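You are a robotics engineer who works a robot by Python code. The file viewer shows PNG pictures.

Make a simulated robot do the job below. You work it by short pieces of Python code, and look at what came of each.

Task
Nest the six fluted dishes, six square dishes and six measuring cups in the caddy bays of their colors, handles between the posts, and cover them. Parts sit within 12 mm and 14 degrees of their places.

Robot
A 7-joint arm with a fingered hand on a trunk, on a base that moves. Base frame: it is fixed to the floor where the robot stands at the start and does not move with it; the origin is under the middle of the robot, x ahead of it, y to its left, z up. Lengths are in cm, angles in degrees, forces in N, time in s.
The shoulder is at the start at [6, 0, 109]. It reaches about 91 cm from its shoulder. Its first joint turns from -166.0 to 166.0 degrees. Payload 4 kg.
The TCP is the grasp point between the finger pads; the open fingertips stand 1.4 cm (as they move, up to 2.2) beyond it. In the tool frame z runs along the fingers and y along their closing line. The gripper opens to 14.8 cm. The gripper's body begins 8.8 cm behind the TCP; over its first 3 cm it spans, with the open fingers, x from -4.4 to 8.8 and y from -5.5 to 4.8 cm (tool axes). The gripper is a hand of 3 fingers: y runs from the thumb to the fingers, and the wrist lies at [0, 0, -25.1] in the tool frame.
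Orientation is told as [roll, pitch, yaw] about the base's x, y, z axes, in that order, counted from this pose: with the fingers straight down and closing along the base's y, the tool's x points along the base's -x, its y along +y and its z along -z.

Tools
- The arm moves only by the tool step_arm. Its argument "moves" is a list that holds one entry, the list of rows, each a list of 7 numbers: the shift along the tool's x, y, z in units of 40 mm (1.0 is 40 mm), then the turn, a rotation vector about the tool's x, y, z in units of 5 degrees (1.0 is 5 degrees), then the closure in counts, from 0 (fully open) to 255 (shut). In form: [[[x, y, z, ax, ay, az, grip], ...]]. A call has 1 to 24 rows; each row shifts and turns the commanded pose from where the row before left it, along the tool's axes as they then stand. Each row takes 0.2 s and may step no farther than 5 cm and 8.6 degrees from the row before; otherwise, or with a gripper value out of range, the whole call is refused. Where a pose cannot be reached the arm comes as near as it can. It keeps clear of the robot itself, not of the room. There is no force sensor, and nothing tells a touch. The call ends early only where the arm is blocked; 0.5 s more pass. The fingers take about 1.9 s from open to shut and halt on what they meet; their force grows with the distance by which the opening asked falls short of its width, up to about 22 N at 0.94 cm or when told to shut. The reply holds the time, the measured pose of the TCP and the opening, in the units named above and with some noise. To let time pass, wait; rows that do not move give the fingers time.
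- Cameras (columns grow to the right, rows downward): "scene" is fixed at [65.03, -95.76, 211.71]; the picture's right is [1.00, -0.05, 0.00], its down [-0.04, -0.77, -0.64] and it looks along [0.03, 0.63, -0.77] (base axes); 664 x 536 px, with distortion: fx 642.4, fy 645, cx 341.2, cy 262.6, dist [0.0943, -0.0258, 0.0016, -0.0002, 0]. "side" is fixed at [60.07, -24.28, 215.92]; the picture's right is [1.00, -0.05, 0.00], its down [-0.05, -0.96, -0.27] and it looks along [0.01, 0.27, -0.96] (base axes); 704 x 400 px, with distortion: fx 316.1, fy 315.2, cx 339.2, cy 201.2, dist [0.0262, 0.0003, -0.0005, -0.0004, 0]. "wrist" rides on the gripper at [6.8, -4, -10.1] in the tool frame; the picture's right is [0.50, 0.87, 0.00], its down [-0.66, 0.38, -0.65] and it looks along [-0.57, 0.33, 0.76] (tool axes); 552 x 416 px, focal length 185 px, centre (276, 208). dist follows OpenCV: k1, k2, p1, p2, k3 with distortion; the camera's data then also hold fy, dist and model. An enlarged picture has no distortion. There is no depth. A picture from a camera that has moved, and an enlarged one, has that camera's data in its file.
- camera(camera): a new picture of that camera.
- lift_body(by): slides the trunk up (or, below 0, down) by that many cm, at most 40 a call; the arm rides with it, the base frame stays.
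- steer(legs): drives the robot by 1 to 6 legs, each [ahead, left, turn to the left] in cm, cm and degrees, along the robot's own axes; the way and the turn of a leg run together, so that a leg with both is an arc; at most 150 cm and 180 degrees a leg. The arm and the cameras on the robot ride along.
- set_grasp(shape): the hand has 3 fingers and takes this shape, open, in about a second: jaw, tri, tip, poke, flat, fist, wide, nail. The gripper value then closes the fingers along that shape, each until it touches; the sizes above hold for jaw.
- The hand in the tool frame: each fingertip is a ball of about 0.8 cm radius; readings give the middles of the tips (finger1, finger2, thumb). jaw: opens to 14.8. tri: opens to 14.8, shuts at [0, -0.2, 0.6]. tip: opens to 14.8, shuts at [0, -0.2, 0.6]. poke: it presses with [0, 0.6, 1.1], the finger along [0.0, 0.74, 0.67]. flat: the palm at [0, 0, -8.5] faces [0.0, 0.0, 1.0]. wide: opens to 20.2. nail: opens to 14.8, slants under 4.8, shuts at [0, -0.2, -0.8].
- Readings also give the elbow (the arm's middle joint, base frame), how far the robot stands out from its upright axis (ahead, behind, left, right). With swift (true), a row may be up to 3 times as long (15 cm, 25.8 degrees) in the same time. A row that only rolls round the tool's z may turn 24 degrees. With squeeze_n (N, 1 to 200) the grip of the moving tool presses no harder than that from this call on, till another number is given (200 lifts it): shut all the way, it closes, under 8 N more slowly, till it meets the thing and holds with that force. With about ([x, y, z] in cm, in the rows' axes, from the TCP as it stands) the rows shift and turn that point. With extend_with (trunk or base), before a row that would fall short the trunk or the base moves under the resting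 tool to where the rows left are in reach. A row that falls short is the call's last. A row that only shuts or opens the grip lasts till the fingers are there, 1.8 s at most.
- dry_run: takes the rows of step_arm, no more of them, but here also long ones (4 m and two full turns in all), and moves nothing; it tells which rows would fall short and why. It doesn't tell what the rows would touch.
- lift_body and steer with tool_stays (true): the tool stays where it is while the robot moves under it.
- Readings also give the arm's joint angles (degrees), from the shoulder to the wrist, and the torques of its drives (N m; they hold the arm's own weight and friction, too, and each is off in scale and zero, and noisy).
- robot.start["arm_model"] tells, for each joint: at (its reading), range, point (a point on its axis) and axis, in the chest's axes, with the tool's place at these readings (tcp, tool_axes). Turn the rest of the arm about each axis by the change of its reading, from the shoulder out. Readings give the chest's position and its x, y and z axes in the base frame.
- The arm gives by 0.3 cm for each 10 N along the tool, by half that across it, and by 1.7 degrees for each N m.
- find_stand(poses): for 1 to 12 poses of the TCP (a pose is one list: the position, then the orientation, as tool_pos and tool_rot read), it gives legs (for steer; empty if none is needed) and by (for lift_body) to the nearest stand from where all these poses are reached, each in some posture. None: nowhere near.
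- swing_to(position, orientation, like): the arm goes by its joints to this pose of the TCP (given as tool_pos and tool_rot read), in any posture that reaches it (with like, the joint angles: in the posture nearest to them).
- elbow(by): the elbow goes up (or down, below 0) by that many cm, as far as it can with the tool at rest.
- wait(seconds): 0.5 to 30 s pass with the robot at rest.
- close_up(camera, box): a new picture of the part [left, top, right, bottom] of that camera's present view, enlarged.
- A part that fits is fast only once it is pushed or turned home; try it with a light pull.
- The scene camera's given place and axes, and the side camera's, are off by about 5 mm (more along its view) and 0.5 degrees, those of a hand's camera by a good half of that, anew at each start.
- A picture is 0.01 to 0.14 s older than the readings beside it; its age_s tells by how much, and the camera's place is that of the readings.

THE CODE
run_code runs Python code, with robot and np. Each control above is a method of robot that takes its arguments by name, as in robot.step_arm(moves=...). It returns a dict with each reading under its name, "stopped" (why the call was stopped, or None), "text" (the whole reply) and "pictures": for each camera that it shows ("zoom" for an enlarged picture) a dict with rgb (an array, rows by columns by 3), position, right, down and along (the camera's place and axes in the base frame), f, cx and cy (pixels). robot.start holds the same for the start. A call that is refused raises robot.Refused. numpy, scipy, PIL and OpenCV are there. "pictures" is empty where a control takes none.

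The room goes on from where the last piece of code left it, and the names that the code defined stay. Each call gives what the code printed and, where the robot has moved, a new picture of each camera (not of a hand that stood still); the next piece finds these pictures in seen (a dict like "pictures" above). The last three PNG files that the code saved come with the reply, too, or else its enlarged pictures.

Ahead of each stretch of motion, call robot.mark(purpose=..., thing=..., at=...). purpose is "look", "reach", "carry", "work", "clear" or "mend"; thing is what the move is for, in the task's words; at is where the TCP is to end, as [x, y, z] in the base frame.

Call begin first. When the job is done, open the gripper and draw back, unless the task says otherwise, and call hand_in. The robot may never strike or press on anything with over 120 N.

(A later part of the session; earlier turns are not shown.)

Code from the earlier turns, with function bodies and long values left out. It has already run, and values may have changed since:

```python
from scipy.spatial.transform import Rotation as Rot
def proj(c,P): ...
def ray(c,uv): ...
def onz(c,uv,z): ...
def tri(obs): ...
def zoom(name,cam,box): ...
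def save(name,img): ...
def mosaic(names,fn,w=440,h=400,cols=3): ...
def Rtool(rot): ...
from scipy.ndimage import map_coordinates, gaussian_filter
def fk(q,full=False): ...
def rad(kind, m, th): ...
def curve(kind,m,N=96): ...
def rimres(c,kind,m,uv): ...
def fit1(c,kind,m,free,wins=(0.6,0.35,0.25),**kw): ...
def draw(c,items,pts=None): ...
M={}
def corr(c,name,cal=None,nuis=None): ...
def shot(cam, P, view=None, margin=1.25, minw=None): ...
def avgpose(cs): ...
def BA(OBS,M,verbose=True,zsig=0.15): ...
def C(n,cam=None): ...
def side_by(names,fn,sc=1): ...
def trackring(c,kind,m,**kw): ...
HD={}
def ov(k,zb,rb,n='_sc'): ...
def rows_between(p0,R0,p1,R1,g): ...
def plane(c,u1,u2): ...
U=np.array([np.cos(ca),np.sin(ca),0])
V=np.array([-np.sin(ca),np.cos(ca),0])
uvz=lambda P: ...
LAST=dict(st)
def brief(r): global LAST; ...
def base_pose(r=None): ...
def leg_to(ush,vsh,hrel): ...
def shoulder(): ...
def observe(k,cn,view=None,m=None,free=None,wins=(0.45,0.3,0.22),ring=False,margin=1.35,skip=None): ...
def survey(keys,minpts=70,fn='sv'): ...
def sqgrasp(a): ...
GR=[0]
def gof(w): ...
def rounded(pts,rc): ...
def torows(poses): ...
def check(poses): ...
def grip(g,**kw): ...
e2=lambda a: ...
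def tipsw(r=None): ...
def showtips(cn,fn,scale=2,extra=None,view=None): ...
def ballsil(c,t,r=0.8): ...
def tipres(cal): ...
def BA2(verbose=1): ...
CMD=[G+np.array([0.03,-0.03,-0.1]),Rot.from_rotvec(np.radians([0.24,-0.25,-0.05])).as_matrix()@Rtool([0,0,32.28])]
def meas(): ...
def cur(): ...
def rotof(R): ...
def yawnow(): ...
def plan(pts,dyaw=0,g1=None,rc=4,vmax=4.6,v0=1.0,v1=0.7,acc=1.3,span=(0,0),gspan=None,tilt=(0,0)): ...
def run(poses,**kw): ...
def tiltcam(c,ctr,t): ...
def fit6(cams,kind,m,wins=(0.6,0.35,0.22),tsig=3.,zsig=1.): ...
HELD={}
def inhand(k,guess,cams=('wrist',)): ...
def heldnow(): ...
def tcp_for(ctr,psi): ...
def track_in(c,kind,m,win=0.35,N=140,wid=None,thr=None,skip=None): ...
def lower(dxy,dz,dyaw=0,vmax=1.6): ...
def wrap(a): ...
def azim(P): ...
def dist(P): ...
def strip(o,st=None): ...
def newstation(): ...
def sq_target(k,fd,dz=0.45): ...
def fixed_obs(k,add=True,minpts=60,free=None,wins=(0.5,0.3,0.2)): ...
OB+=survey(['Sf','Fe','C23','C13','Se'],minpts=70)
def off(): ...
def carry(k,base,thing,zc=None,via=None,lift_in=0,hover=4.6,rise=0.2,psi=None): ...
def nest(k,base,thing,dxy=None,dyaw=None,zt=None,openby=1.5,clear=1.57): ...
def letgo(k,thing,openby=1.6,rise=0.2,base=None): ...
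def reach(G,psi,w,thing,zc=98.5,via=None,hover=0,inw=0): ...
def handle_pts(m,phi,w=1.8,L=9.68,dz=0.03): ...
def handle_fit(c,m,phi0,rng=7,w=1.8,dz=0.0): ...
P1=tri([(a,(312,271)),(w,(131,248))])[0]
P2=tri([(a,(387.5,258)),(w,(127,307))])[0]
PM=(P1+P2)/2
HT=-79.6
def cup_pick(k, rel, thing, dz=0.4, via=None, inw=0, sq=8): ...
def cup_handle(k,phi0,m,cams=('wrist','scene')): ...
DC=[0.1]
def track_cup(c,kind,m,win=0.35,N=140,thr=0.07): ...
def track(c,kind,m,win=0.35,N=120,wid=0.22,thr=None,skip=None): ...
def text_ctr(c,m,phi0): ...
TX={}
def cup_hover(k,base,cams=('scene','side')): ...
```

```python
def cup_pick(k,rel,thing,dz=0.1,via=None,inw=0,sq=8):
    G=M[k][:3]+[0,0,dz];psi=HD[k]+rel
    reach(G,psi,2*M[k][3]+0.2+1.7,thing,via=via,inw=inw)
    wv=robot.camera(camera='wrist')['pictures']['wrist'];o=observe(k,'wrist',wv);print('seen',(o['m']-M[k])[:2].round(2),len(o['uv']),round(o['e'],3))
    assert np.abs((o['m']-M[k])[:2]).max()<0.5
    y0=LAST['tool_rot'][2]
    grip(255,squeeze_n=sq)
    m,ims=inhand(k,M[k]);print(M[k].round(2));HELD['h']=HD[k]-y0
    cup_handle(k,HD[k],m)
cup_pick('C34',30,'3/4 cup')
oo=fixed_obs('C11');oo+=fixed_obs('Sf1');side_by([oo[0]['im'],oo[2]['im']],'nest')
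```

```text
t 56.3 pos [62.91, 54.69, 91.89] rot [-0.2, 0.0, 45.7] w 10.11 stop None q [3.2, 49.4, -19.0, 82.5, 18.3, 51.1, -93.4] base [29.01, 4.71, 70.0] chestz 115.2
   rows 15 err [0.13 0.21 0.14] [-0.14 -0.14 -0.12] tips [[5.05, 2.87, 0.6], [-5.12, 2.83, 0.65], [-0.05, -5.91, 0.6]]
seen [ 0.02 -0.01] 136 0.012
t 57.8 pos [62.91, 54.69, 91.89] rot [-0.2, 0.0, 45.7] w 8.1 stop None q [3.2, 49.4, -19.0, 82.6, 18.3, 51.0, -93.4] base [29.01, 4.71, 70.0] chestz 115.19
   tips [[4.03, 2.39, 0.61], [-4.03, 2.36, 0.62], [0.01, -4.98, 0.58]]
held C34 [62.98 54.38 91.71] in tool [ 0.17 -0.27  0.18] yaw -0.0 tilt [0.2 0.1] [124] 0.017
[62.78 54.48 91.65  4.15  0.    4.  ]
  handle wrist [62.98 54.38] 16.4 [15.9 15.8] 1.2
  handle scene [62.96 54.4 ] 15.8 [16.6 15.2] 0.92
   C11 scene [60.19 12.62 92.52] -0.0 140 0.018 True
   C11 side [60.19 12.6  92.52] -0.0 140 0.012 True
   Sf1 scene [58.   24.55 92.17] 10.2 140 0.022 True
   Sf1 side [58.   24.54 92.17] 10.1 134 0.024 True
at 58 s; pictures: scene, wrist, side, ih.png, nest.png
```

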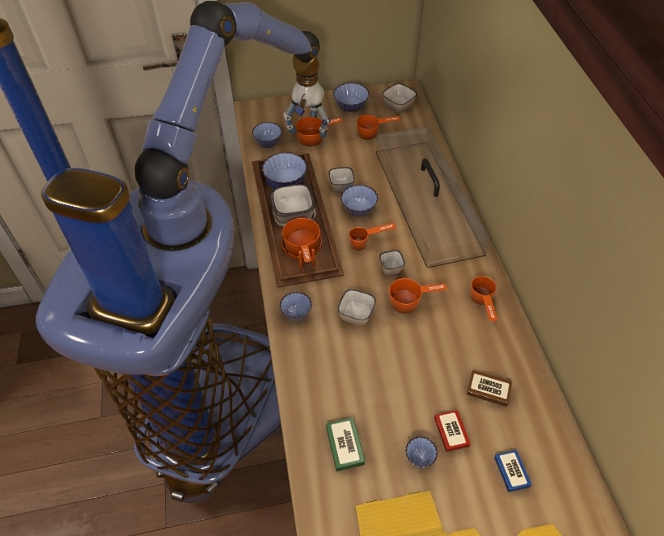

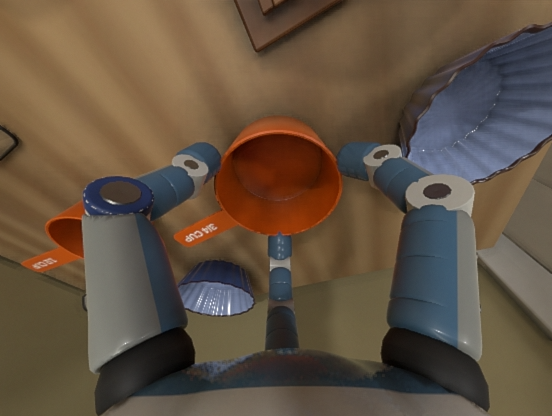

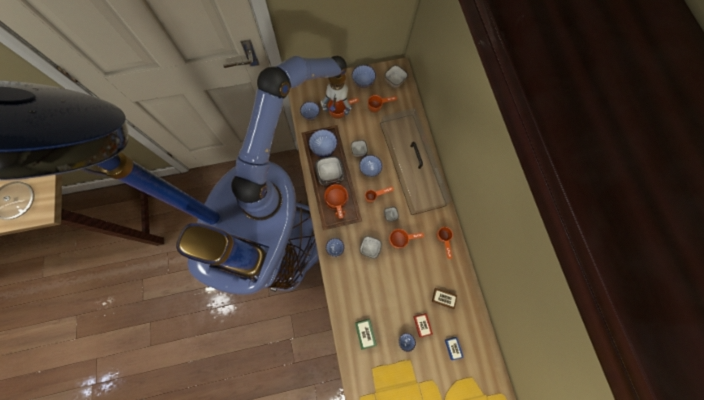

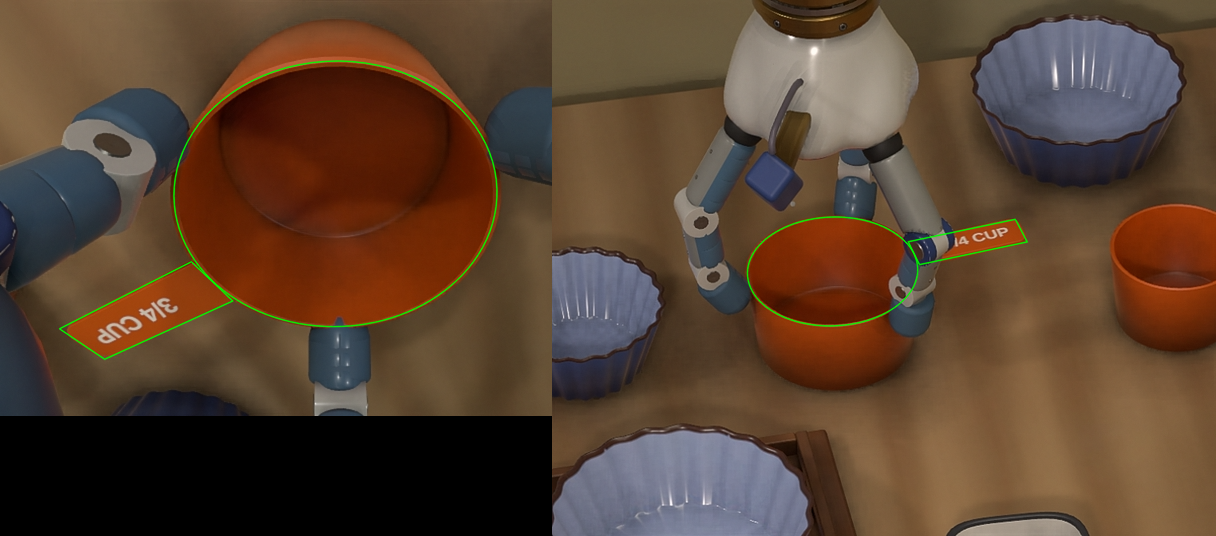

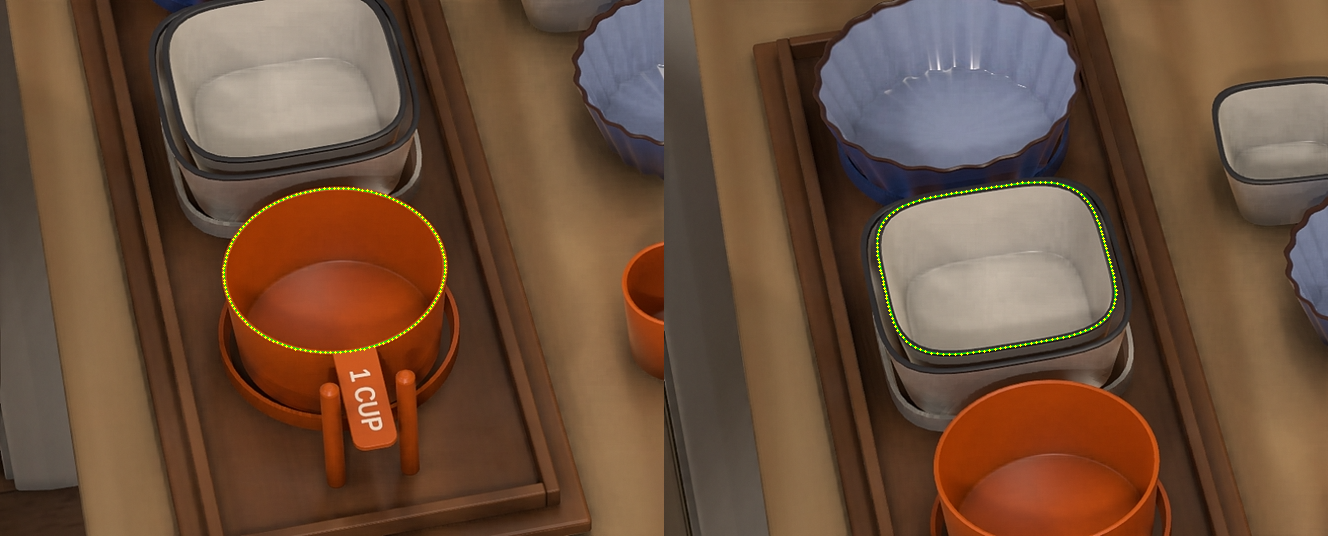

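```python
HELD['h']=15.9-LAST['tool_rot'][2]
M['C11'][:2]=[60.2,12.63]
carry('C34','C11','3/4 cup',hover=4.8,psi=HT-HELD['h'],zc=100.0,via=[(62,32)])
m,res=cup_hover('C34','C11',cams=('wrist2',) if False else ('scene','side'))
wv=robot.camera(camera='wrist')['pictures']['wrist'];phi=HELD['h']+LAST['tool_rot'][2]
c=corr(shot('wrist',np.vstack([curve('C',m)[0],handle_pts(m,phi)]),wv,1.1),'wrist');print(text_ctr(c,m,phi))
```

```text
t 61.7 pos [60.68, 12.6, 97.67] rot [0.1, -0.2, -50.0] w 8.01 stop None q [13.1, 15.2, -56.3, 138.3, 22.0, 35.1, -56.9] base [29.01, 4.71, 70.0] chestz 115.35
   rows 17 err [ 0.17 -0.07 -0.03] [-0.09 -0.21 -0.2 ] tips [[4.1, 2.29, 0.57], [-4.04, 2.26, 0.52], [0.01, -4.98, 0.58]]
held C34 [60.44 12.71 97.73] in tool [ 0.24 -0.11 -0.06] yaw -0.0 tilt [ 0.3 -0.2] [136] 0.038
   scene [60.41 12.58] 115 text r -0.09 handle -78.7 off the gap middle 0.31
   side [60.38 12.64] 59 text r -0.05 handle -78.6 off the gap middle 0.31
base [60.2  12.63 92.52] expected handle -79.8
(np.float64(7.430766361634143), np.float64(0.18034949315207274), array([61.93492509,  5.43120049, 97.72623991]))
at 62 s; pictures: scene, wrist, side, ih.png
```

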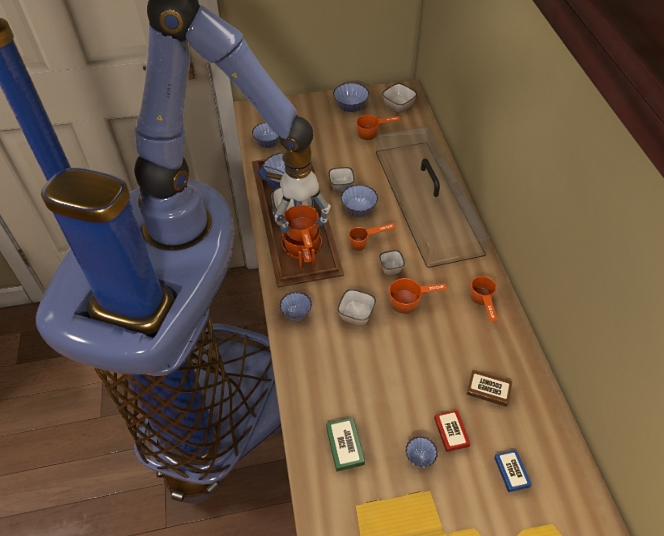

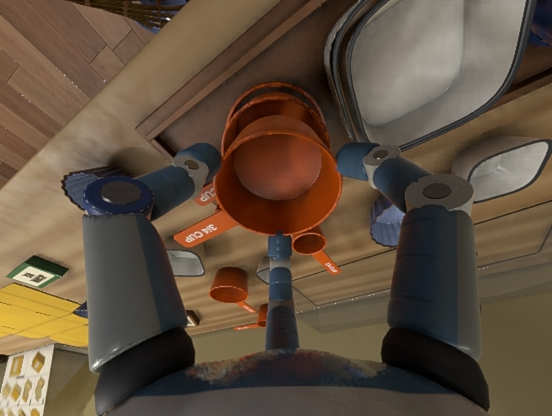

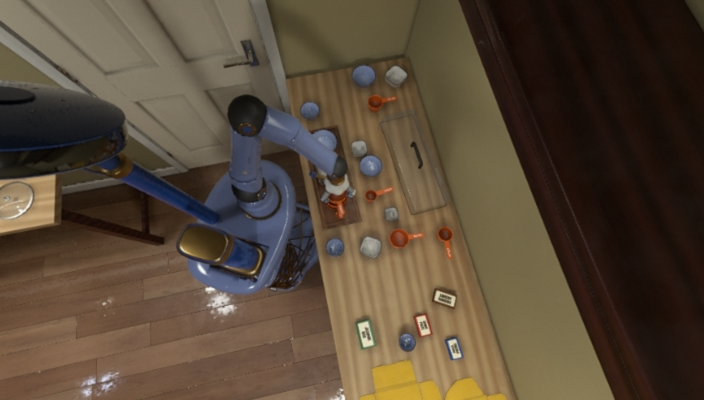

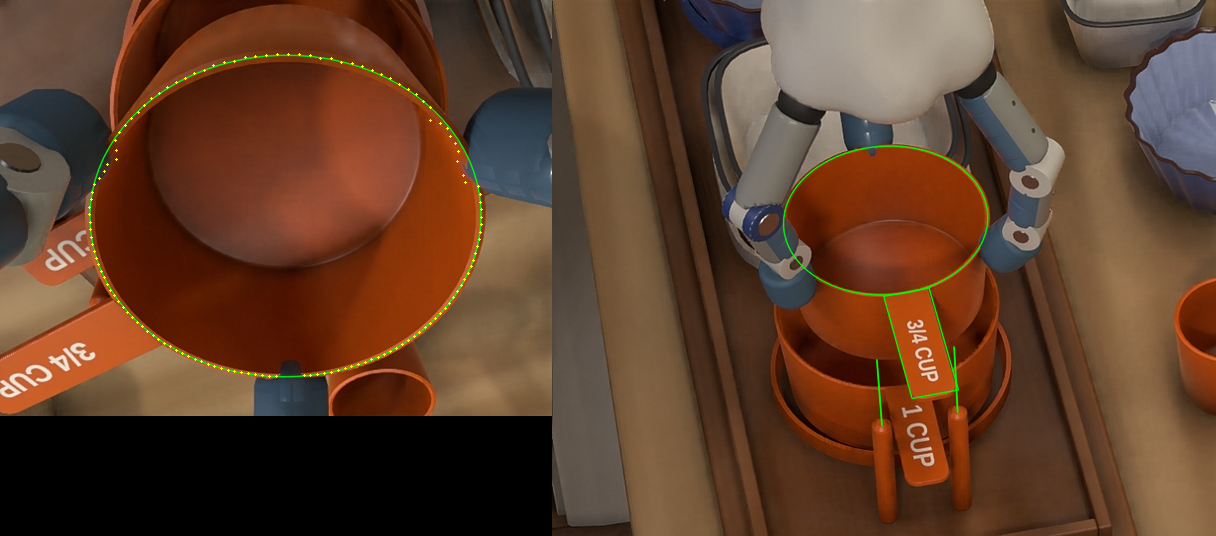

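```python
for k,v in dict(C34=0.16,C12=0.14,C14=0.09,C23=0.07,C13=0.045,C1=-0.015).items(): TX[k][1]=v
nest('C34','C11','3/4 cup',dxy=[-0.2,0.0],dyaw=0.1,zt=94.1)
letgo('C34','3/4 cup',openby=1.4,base='C11')
```

```text
corr [-0.2  0. ] 0.1 zt 94.1
t 62.7 pos [60.41, 12.67, 94.1] rot [0.0, -0.3, -50.0] w 8.01 stop None q [21.4, 20.7, -47.8, 140.0, 31.8, 29.5, -65.7] base [29.01, 4.71, 70.0] chestz 115.35
   rows 4 err [ 0.1  -0.   -0.03] [-0.23 -0.19 -0.3 ] tips [[4.1, 2.29, 0.57], [-4.04, 2.26, 0.52], [0.01, -4.98, 0.58]]
held C34 [60.18 12.76 94.21] in tool [ 0.22 -0.12 -0.11] yaw -0.0 tilt [ 0.1 -0.3] [135] 0.035
t 63.9 pos [60.39, 12.67, 94.1] rot [0.1, -0.3, -50.0] w 9.24 stop None q [21.5, 20.7, -47.7, 140.1, 31.8, 29.4, -65.7] base [29.01, 4.71, 70.0] chestz 115.35
   tips [[4.66, 2.75, 0.61], [-4.67, 2.72, 0.57], [0.02, -5.46, 0.53]]
placed C34 [59.47 12.97 93.64] yaw 0.0 tilt [2.6 0.7] [140] 0.077 vs base [-0.73  0.34  1.13]
at 64 s; pictures: scene, wrist, side, pl.png
```

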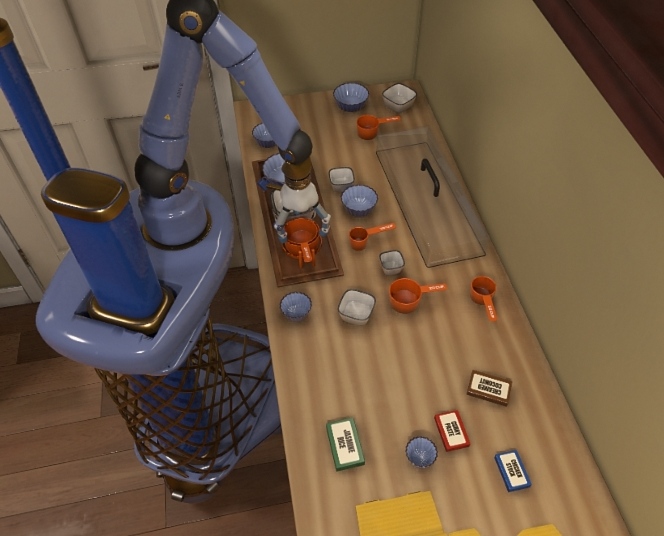

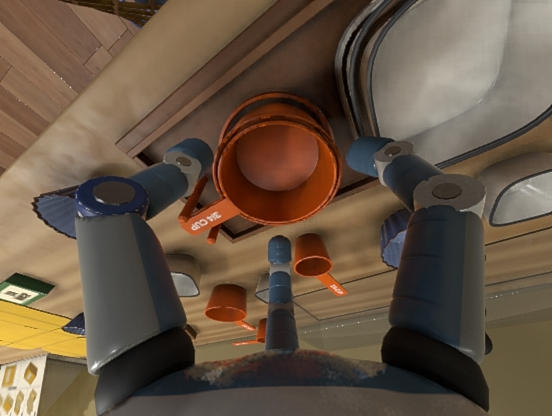

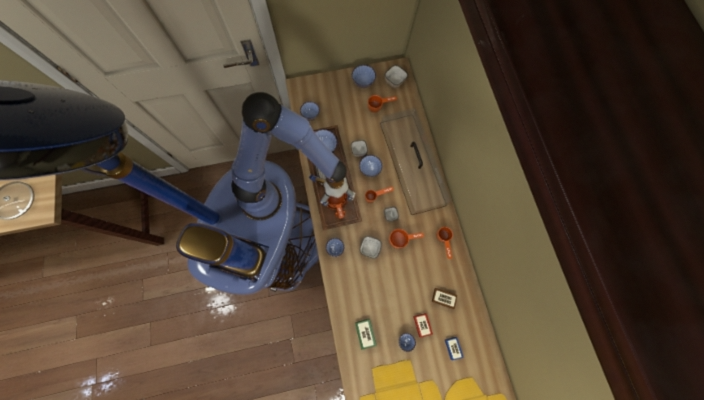

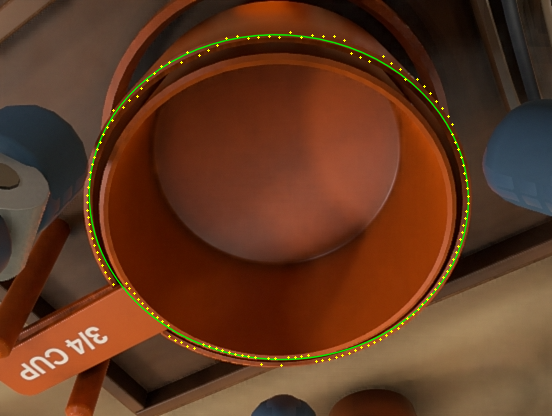

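```python
def placed(k,base,rise=0.2,wins=(0.22,0.17,0.14)):
    h=M[k].copy();h[:3]=M[base][:3]+[0,0,rise];h[4]=M[base][4]
    wv=robot.camera(camera='wrist')['pictures']['wrist']
    c=corr(shot('wrist',curve(k[0],h)[0],wv,1.4),'wrist')
    m,t,n,e,ims=fit6([c],k[0],h,wins=wins,zsig=0.15);M[k+'1']=m
    print('placed',k,m[:3].round(2),'yaw',np.degrees(m[4]).round(1),'tilt',t.round(1),n,round(e,3),'vs base',(m-M[base])[:3].round(2))
    side_by(ims,'pl');return m
def letgo(k,thing,base,openby=1.6):
    p=LAST['tool_pos'];robot.mark(purpose='clear',thing=thing,at=[p[0],p[1],p[2]+4])
    grip(gof(min(14.8,LAST['grip_width']+openby)));return placed(k,base)
placed('C34','C11')
HD['C23']=5.9
cup_pick('C23',30,'2/3 cup')
oo=fixed_obs('C341',wins=(0.22,0.16,0.14),add=False);side_by([o['im'] for o in oo],'nest')
```

```text
placed C34 [60.1  12.76 92.83] yaw 0.0 tilt [ 0.1 -0.2] [138] 0.017 vs base [-0.1   0.13  0.31]
t 67.7 pos [84.34, -6.29, 91.77] rot [0.1, 0.1, 35.7] w 9.25 stop None q [73.0, 52.3, -23.6, 78.6, 23.2, 54.1, -158.0] base [29.01, 4.71, 70.0] chestz 115.33
   rows 17 err [-0.04 -0.04  0.06] [ 0.02  0.14 -0.2 ] tips [[4.66, 2.75, 0.61], [-4.67, 2.72, 0.57], [0.02, -5.46, 0.53]]
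seen [-0.02 -0.07] 137 0.018
t 69.0 pos [84.35, -6.28, 91.82] rot [0.1, 0.1, 35.7] w 7.15 stop None q [73.0, 52.2, -23.7, 78.7, 23.2, 54.0, -158.0] base [29.01, 4.71, 70.0] chestz 115.33
   tips [[3.89, 2.16, 0.58], [-3.73, 2.15, 0.6], [0.01, -4.34, 0.61]]
held C23 [84.27 -6.31 91.55] in tool [0.08 0.02 0.27] yaw 0.0 tilt [ 0.6 -0.1] [132] 0.026
[84.38 -6.25 91.61  3.7   0.    4.  ]
  handle wrist [84.27 -6.31] 5.8 [5.4 5.2] 1.2
  handle scene [84.27 -6.31] 6.2 [6.6 5.6] 1.19
   C341 scene [60.07 12.65 92.83] 0.0 140 0.015 True
   C341 side [60.08 12.66 92.83] 0.0 92 0.014 True
at 69 s; pictures: scene, wrist, side, pl.png, ih.png, nest.png
```

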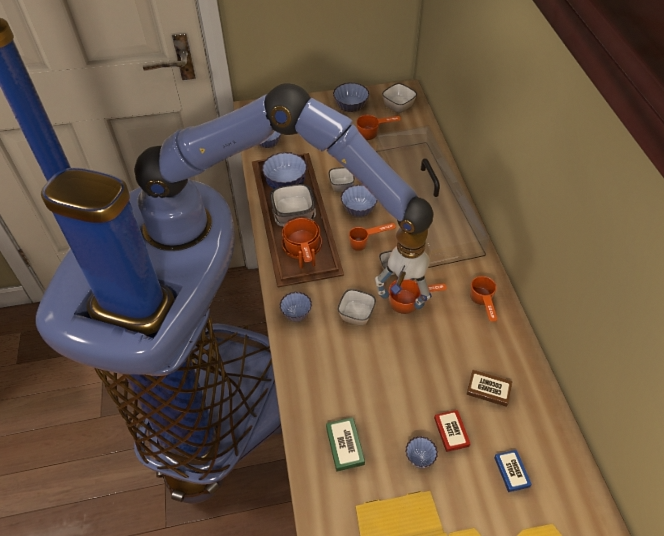

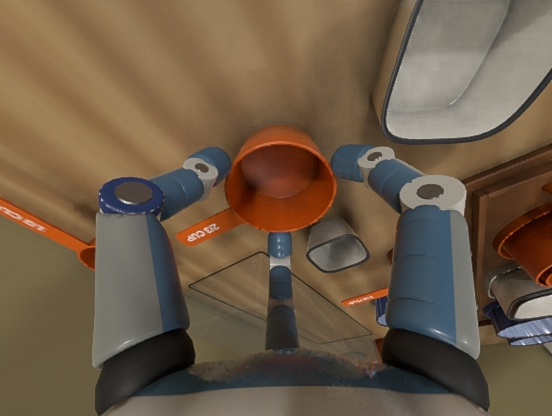

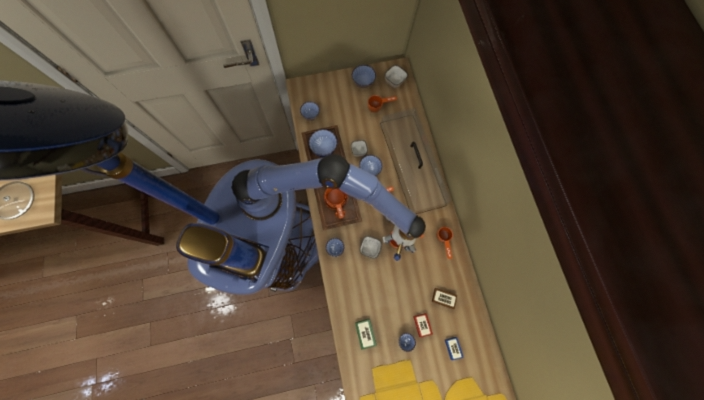

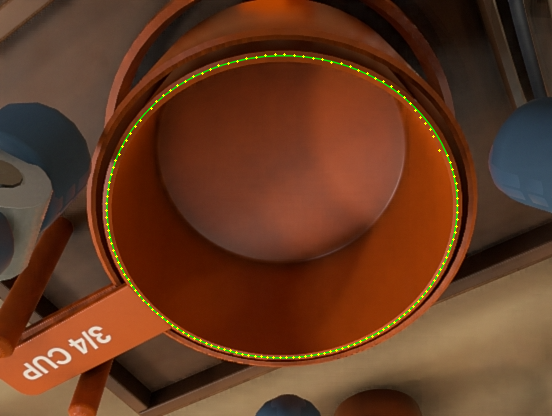

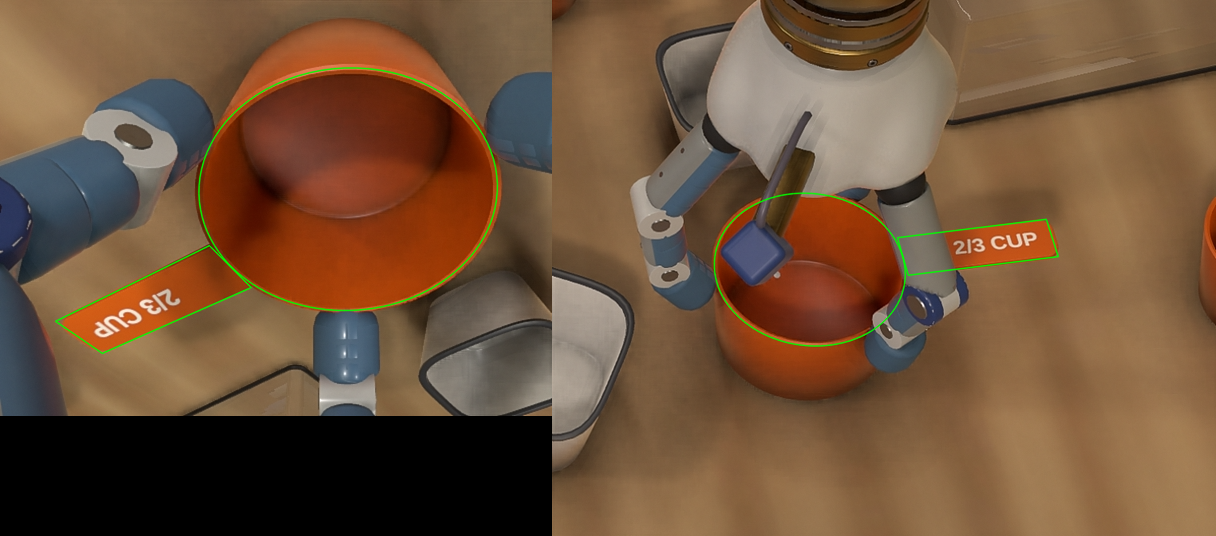

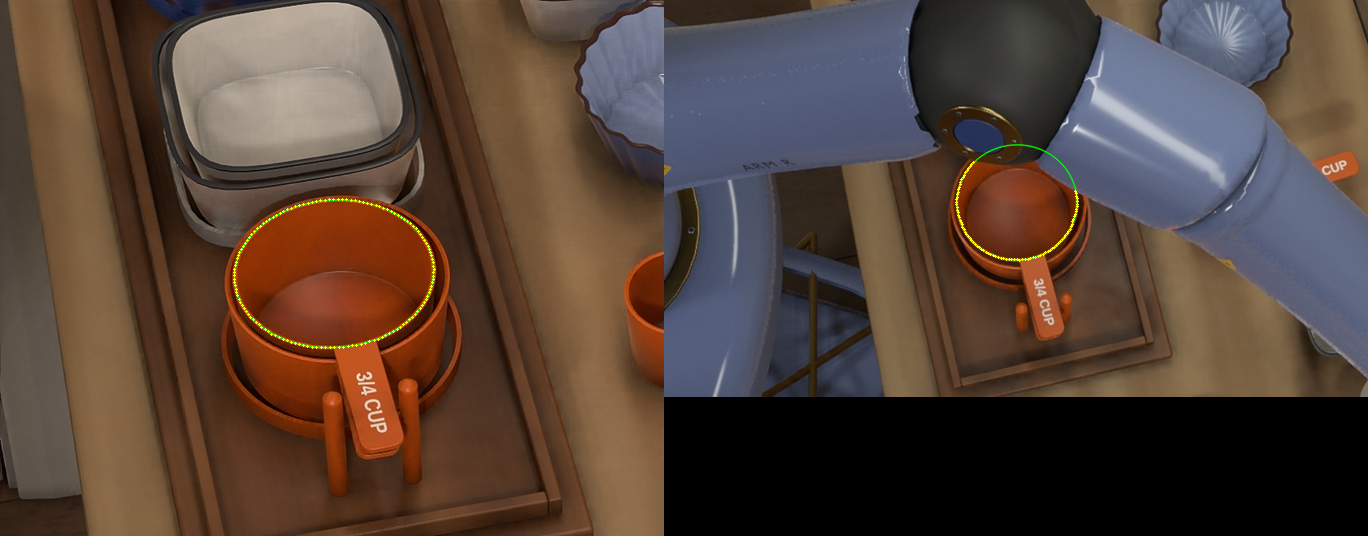

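```python
HELD['h']=5.8-LAST['tool_rot'][2]
M['C341'][:2]=[60.09,12.68]
carry('C23','C341','2/3 cup',hover=4.7,rise=0.3,psi=HT-HELD['h'],zc=100.3)
m,res=cup_hover('C23','C341')
```

```text
t 72.7 pos [60.17, 12.48, 98.03] rot [0.3, 0.1, -49.9] w 7.07 stop None q [13.2, 12.9, -56.1, 139.2, 19.3, 34.9, -54.8] base [29.01, 4.71, 70.0] chestz 115.32
   rows 16 err [ 0.05 -0.12 -0.07] [ 0.27 -0.16 -0.2 ] tips [[3.81, 2.22, 0.55], [-3.73, 2.15, 0.6], [-0.01, -4.12, 0.58]]
held C23 [60.21 12.58 97.88] in tool [0.05 0.09 0.15] yaw 0.0 tilt [-0.  -0.2] [137] 0.027
   scene [60.15 12.62] 124 text r -0.12 handle -80.5 off the gap middle -0.17
   side [60.14 12.65] 62 text r -0.04 handle -80.3 off the gap middle -0.16
base [60.09 12.68 92.83] expected handle -79.8
at 73 s; pictures: scene, wrist, side, ih.png
```

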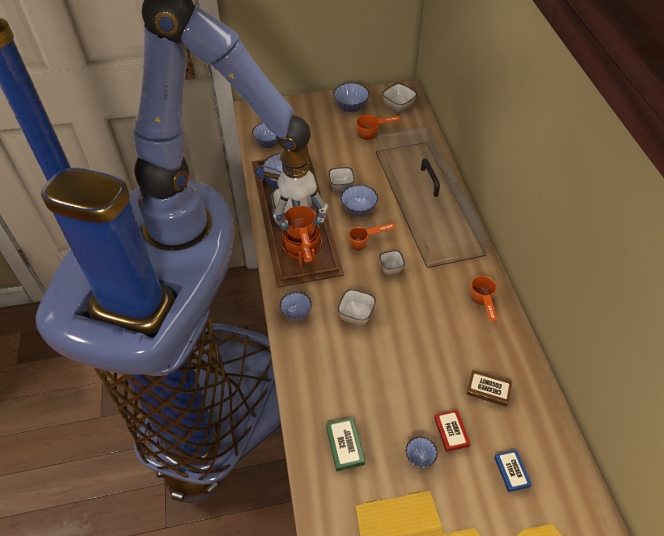

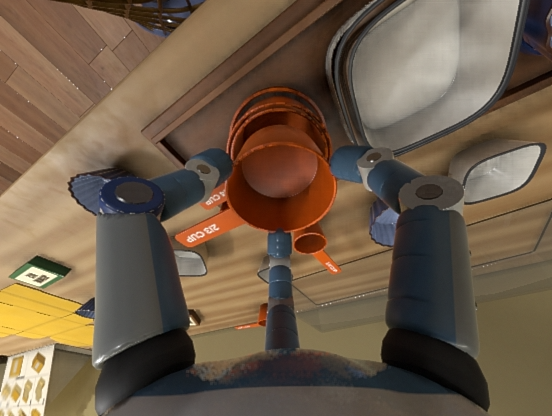

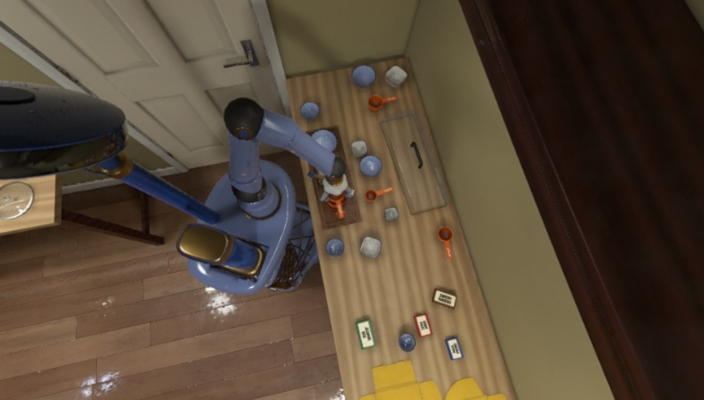

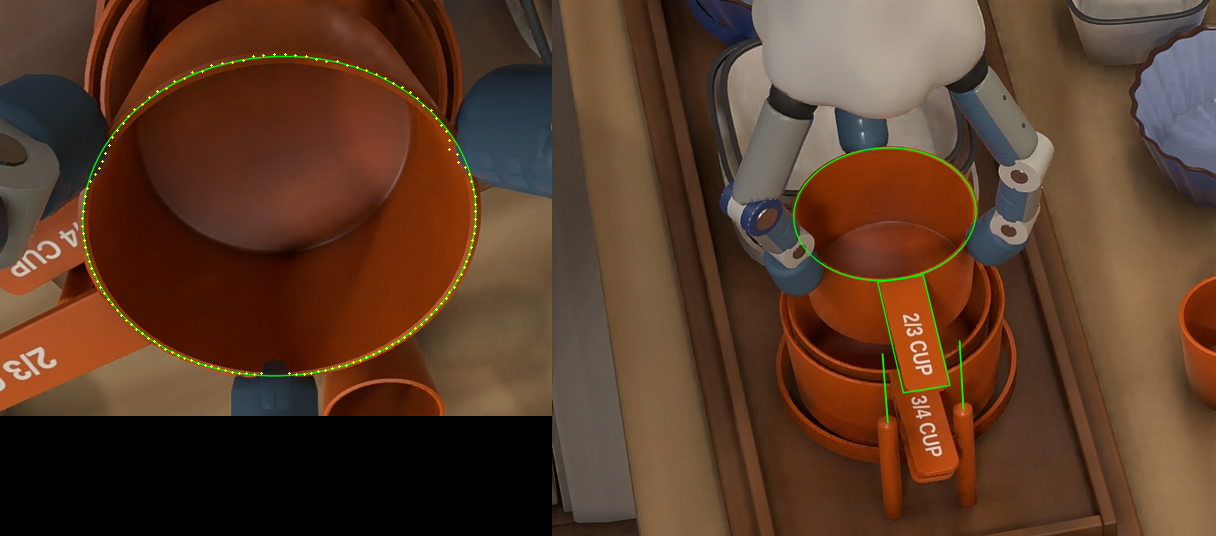

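```python
nest('C23','C341','2/3 cup',dxy=[-0.04,0.04],dyaw=1.4,zt=94.42)
def letgo(k,thing,base,openby=1.6,rise=0.25):
    p=LAST['tool_pos'];robot.mark(purpose='clear',thing=thing,at=[p[0],p[1],p[2]+4])
    grip(gof(min(14.8,LAST['grip_width']+openby)));return placed(k,base,rise)
letgo('C23','2/3 cup','C341',openby=1.4,rise=0.3)
z1=corr(zoom('dk_si','side',[230,140,380,310]),'side');z2=corr(zoom('dk_sc','scene',[120,170,320,400]),'scene')
ims=[]
for c in (z1,z2):
    im=draw(c,[np.array([u*U+v*V+[0,0,z] for v in(-25,30)]) for u,z in((45.5,95),(49.4,87.2))]);ims.append(im)
side_by(ims,'deck')
```

```text
corr [-0.04  0.04] 1.4 zt 94.42
t 73.9 pos [60.06, 12.74, 94.52] rot [0.3, 0.1, -48.7] w 7.02 stop None q [22.2, 19.2, -47.1, 140.7, 30.1, 29.2, -65.9] base [29.01, 4.71, 70.0] chestz 115.32
   rows 4 err [-0.02  0.1   0.03] [ 0.27 -0.16 -0.4 ] tips [[3.81, 2.22, 0.55], [-3.73, 2.15, 0.6], [-0.01, -4.12, 0.58]]
held C23 [60.13 12.81 94.36] in tool [0.01 0.1  0.16] yaw -0.0 tilt [-0.1 -0.1] [136] 0.03
t 75.1 pos [60.07, 12.73, 94.54] rot [0.3, 0.1, -48.7] w 8.42 stop None q [22.2, 19.2, -47.1, 140.7, 30.1, 29.2, -65.9] base [29.01, 4.71, 70.0] chestz 115.32
   tips [[4.33, 2.49, 0.63], [-4.3, 2.51, 0.65], [-0.03, -4.98, 0.61]]
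placed C23 [60.14 12.81 93.11] yaw 0.0 tilt [ 0.1 -0.2] [140] 0.012 vs base [0.05 0.13 0.28]
at 75 s; pictures: scene, wrist, side, pl.png, deck.png
```

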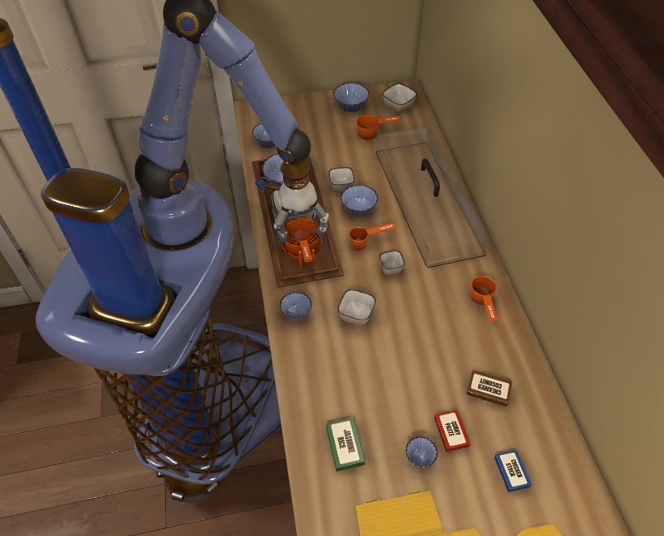

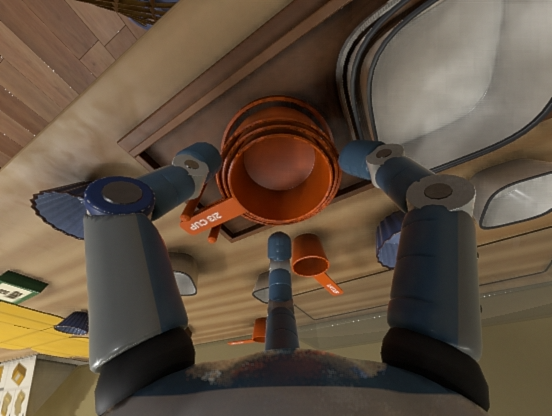

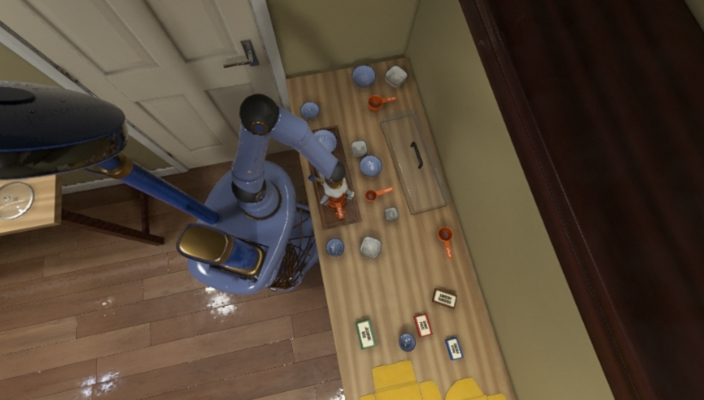

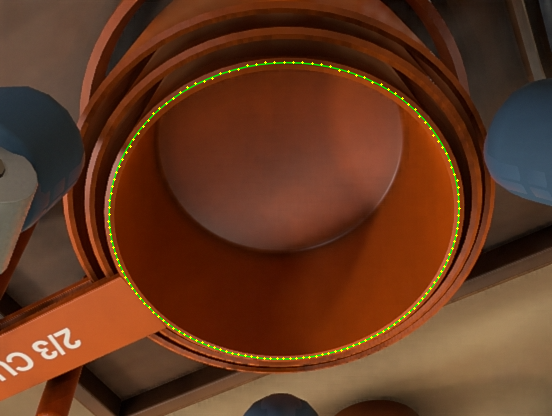

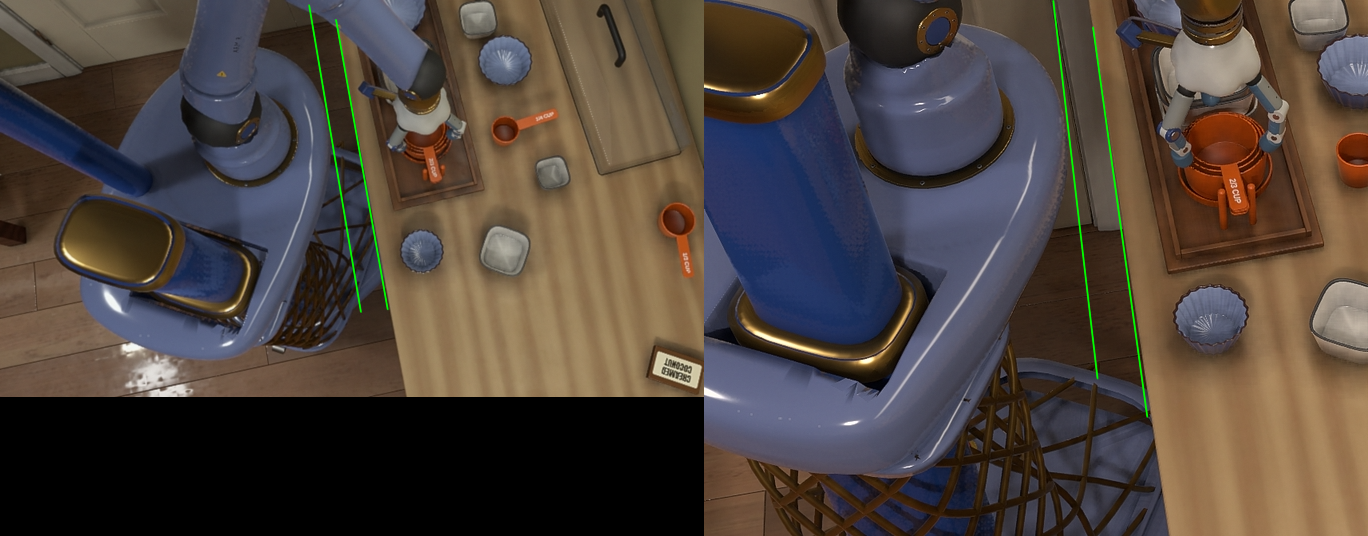

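```python
def drive(ush,vsh,hrel=None):
    p0,h0=base_pose();L=leg_to(ush,vsh,h0-8.3 if hrel is None else hrel)
    pc,Rc=cur();r=robot.steer(legs=[L]);brief(r);p1,h1=base_pose()
    Rz=Rot.from_euler('z',h1-h0,degrees=True).as_matrix()
    CMD[0]=np.r_[p1,0]+Rz@(pc-np.r_[p0,0]);CMD[1]=Rz@Rc
    print('leg',np.round(L,1),'shoulder',uvz(shoulder()),'heading',round(h1-8.3,1),'cmd-meas',(CMD[0]-meas()[0]).round(2),(yawnow()-LAST['tool_rot'][2]).round(2))
    assert not r['stopped'],r['text']
def stage(G,ush,vsh,psi,w,thing,z=101,back=(0,0)):
    robot.mark(purpose='reach',thing=thing,at=[float(v) for v in G])
    d=ush*U+vsh*V-shoulder()*[1,1,0];q=np.r_[(G-d-back[0]*U-back[1]*V)[:2],z];p,_=cur()
    run(plan([np.r_[p[:2],z],q],psi-yawnow(),gof(w),rc=[(4,6)],span=(3.5,0),v1=1.0))
    drive(ush,vsh)
G=M['Fb'][:3]+[0,0,0.45]
stage(G,35.4,43.3,-60,12.8,'second fluted dish',back=(4,6))
print([ (k,round(dist(M[k]),1)) for k in ('Fb','Sb','C12','Fc','Fa','Fd','Fe1','Sf1','C231')])
```

```text
t 77.3 pos [75.26, 26.11, 101.04] rot [-0.3, 0.1, -60.0] w 12.62 stop None q [15.8, 36.3, -47.2, 100.0, 30.9, 57.8, -34.6] base [29.01, 4.71, 70.0] chestz 115.22
   rows 8 err [-0.05  0.04  0.04] [-0.06  0.31  0.  ] tips [[6.22, 3.57, 0.67], [-6.17, 3.52, 0.52], [-0.02, -7.25, 0.6]]
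t 80.3 pos [73.03, 63.22, 101.15] rot [-0.1, 0.0, -60.3] w 12.74 stop None q [15.8, 36.3, -47.3, 99.9, 30.8, 57.8, -34.7] base [26.85, 42.11, 69.3] chestz 115.26
leg [34.5 15.3  0. ] shoulder [[35.5, 43.1, 115.3]] heading 61.3 cmd-meas [-0.03  0.09 -0.15] -0.03
[('Fb', np.float64(52.0)), ('Sb', np.float64(65.5)), ('C12', np.float64(51.6)), ('Fc', np.float64(51.8)), ('Fa', np.float64(22.3)), ('Fd', np.float64(63.6)), ('Fe1', np.float64(29.0)), ('Sf1', np.float64(37.4)), ('C231', np.float64(46.9))]
at 80 s; pictures: scene, wrist, side
```

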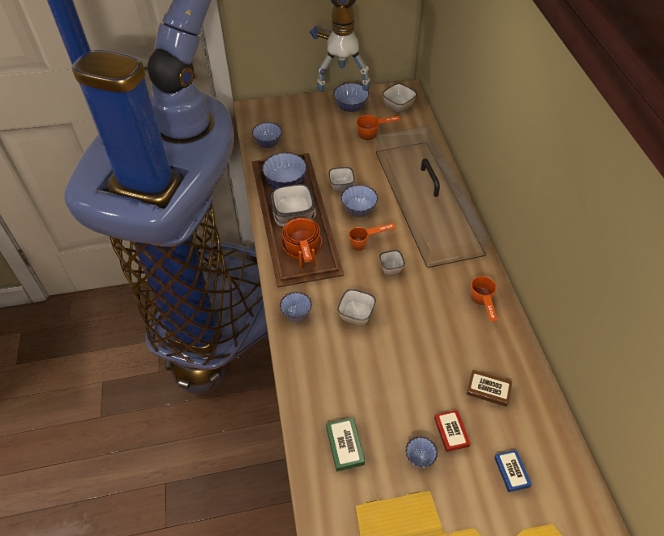

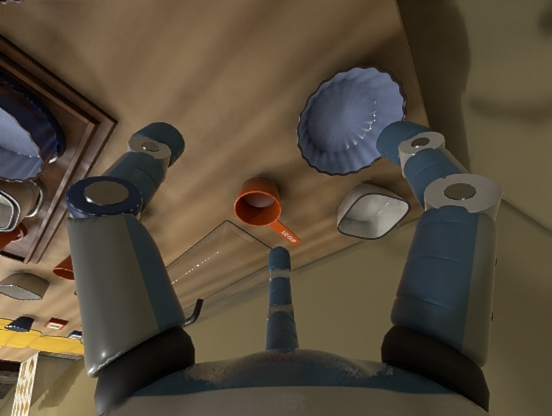

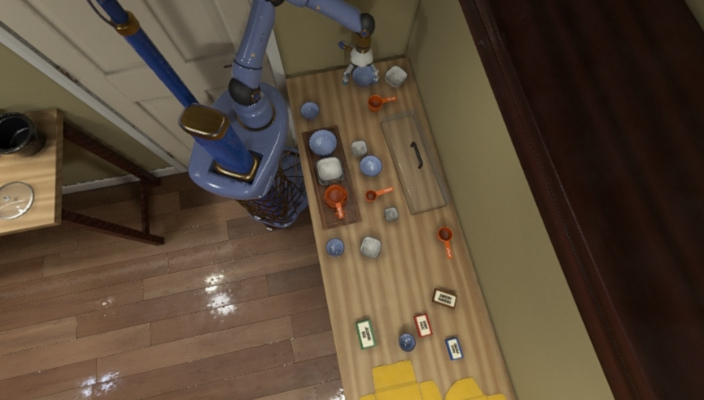

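```python
print('elbow',uvz(np.array(LAST['elbow'])))
wv=robot.camera(camera='wrist')['pictures']['wrist'];cw=corr(wv,'wrist')
OB+=survey(['Fb','Sb','C12'],minpts=70,fn=None)
for k in ('Fe1','C231','Sf1'): oo=fixed_obs(k,wins=(0.25,0.2,0.17),add=False)
BA2()
zs=corr(zoom('wl_sc','scene',[200,0,460,140]),'scene');zi=corr(zoom('wl_si','side',[200,0,440,120]),'side')
print(robot.dry_run(moves=[torows([(M['Fb'][:3]+[0,0,0.45],Rtool([0,0,-60]),GR[0])])])['text'])
side_by([draw(c,[np.array([u*U+v*V+[0,0,z] for u,z in((110.5,87),(110.5,130))]) for v in (68,70,72)]) for c in (zs,zi)],'wall')
```

```text
elbow [[52.8, 57.1, 140.7]]
Fb [0.1  0.12] 124 0.056 True | Sb [0.2  0.13] 137 0.027 True | C12 [0.06 0.18] 140 0.015 True | 
   Fe1 scene [55.75 36.84 92.01] -0.0 135 0.061 True
   Fe1 side [55.74 36.91 92.01] -0.0 127 0.058 True
   C231 scene [60.11 12.72 93.11] 0.0 140 0.01 True
   C231 side [60.1  12.75 93.11] 0.0 140 0.013 True
   Sf1 scene [58.01 24.55 92.17] 10.2 140 0.023 True
   Sf1 side [58.01 24.54 92.17] 10.1 140 0.023 True
scene [ 0.55 -0.37  0.14 -0.09 -0.11 -0.1 ] [0.14 0.15 0.18 0.04 0.05 0.04]
side [-0.14 -0.32 -0.51 -0.04 -0.15 -0.12] [0.18 0.15 0.18 0.06 0.07 0.04]
wrist [-0.32  0.09  0.19 -0.13  0.11  0.34] [0.03 0.11 0.13 0.07 0.06 0.05]
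cost 247.7 79 last nuis [-0.03  0.   -0.01  0.02 -0.06 -0.11] tip [0.7 1.3]
every row is in reach
fingertips at the last pose, as now bent (base frame): [[75.8, 77.1, 90.9], [82.0, 66.4, 90.9], [69.5, 66.3, 90.9]]
at 80 s; pictures: scene, wrist, side, wall.png
```

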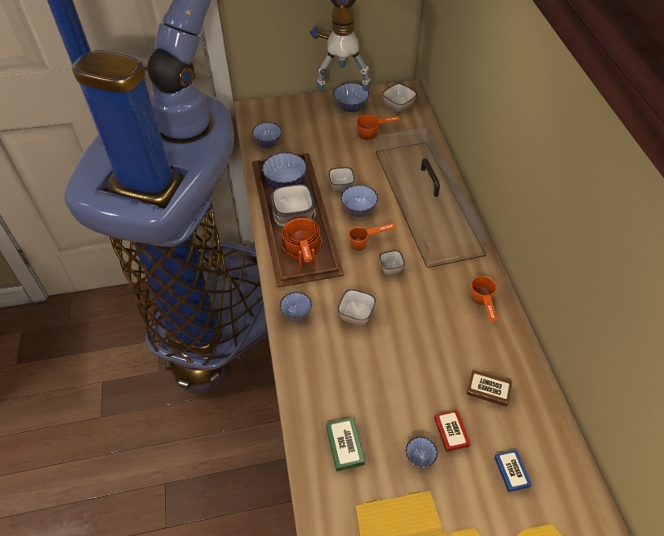

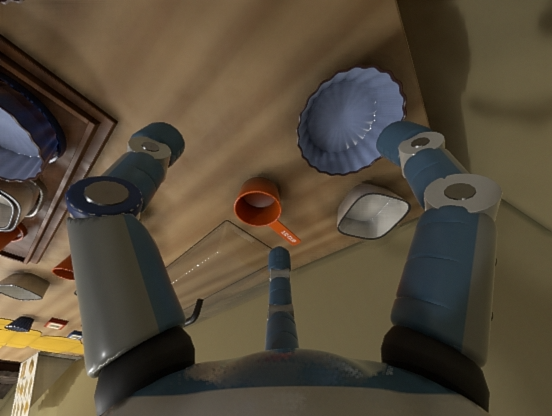

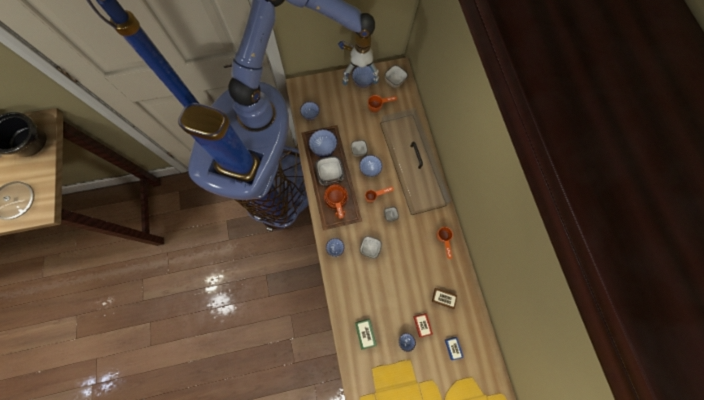

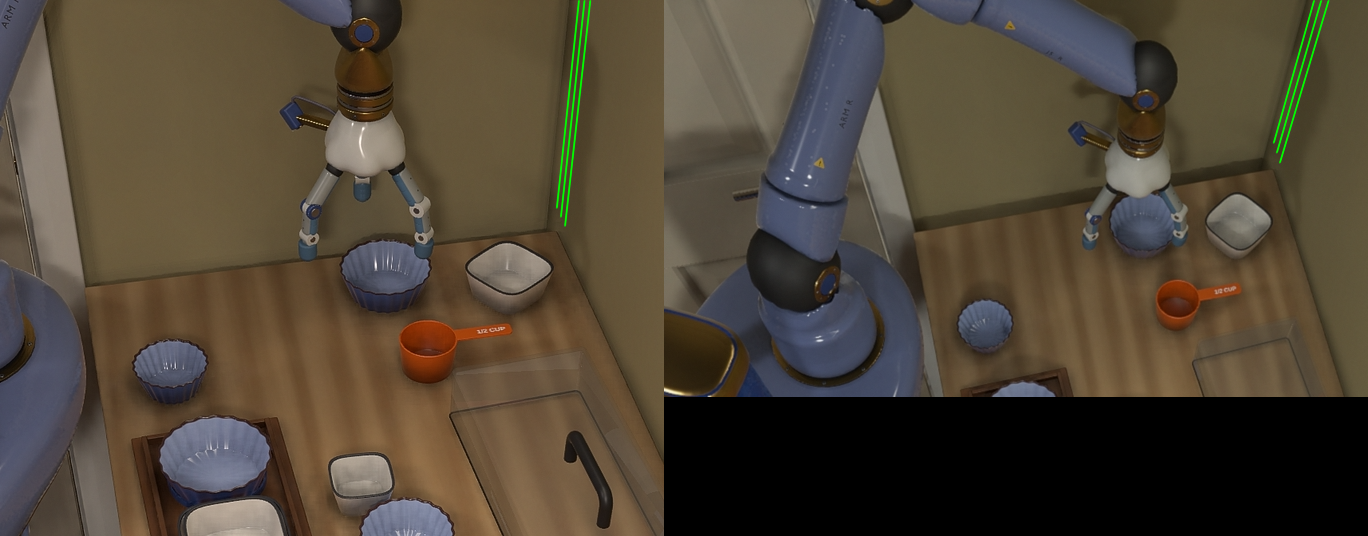

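```python
def dish_pick(k,G,psi,w,thing,sq=8,**kw):
    reach(G,psi,w,thing,**kw)
    wv=robot.camera(camera='wrist')['pictures']['wrist'];o=observe(k,'wrist',wv);print('seen',(o['m']-M[k])[:2].round(2),len(o['uv']),round(o['e'],3),'elbow',uvz(np.array(LAST['elbow'])))
    assert np.abs((o['m']-M[k])[:2]).max()<0.5
    grip(255,squeeze_n=sq)
    m,ims=inhand(k,M[k]);print(M[k].round(2));assert HELD['c'][2]<0.8
def dish_hover(k,base):
    m,ims=inhand(k,heldnow())
    for cn in('scene','side'):
        o=observe(k,cn,m=m,wins=(0.3,0.22,0.2));print('  ',cn,o['m'][:2].round(2),np.degrees(o['m'][4]).round(1),len(o['uv']),round(o['e'],3))
        if cn=='scene': ims.append(o['im'])
    print('base',M[base][:3].round(2),np.degrees(M[base][4]).round(1));side_by(ims,'ih');return m
M['Fe1'][:2]=[55.78,36.92];M['C231'][:2]=[60.12,12.76];M['Sf1'][:2]=[58.02,24.49]
dish_pick('Fb',M['Fb'][:3]+[0,0,0.45],-60,12.7,'second fluted dish')
carry('Fb','Fe1','second fluted dish',hover=4.2,zc=98.5,psi=-60)
m=dish_hover('Fb','Fe1')
```

```text
t 82.0 pos [75.77, 70.05, 91.64] rot [-0.3, 0.0, -59.8] w 12.82 stop None q [18.9, 51.4, -38.4, 89.2, 37.3, 53.1, -30.4] base [26.85, 42.08, 69.3] chestz 115.26
   rows 6 err [-0.08 -0.13  0.22] [-0.15  0.26  0.2 ] tips [[6.22, 3.57, 0.67], [-6.17, 3.52, 0.52], [-0.02, -7.05, 0.55]]
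seen [ 0.06 -0.19] 139 0.073 elbow [[57.8, 60.5, 133.8]]
t 83.9 pos [75.8, 70.0, 92.15] rot [0.1, 0.0, -60.0] w 9.54 stop None q [18.8, 51.0, -38.6, 89.2, 37.2, 53.3, -30.4] base [26.84, 42.08, 69.3] chestz 115.25
   tips [[4.48, 2.63, 0.68], [-4.42, 2.54, 0.58], [-0.08, -5.83, 0.57]]
held Fb [75.63 69.84 91.01] in tool [-0.06 -0.23  1.14] yaw 0.0 tilt [-0.2 -0.4] [125] 0.057
[75.85 70.18 90.97  5.4   0.    4.  ]
Traceback (most recent call last):
  File "code46", line 15, in <module>
    dish_pick('Fb',M['Fb'][:3]+[0,0,0.45],-60,12.7,'second fluted dish')
    ~~~~~~~~~^^^^^^^^^^^^^^^^^^^^^^^^^^^^^^^^^^^^^^^^^^^^^^^^^^^^^^^^^^^
  File "code46", line 7, in dish_pick
    m,ims=inhand(k,M[k]);print(M[k].round(2));assert HELD['c'][2]<0.8
                                                     ^^^^^^^^^^^^^^^^
AssertionError
at 84 s; pictures: scene, wrist, side, 319_zoom.png, 322_zoom.png
```

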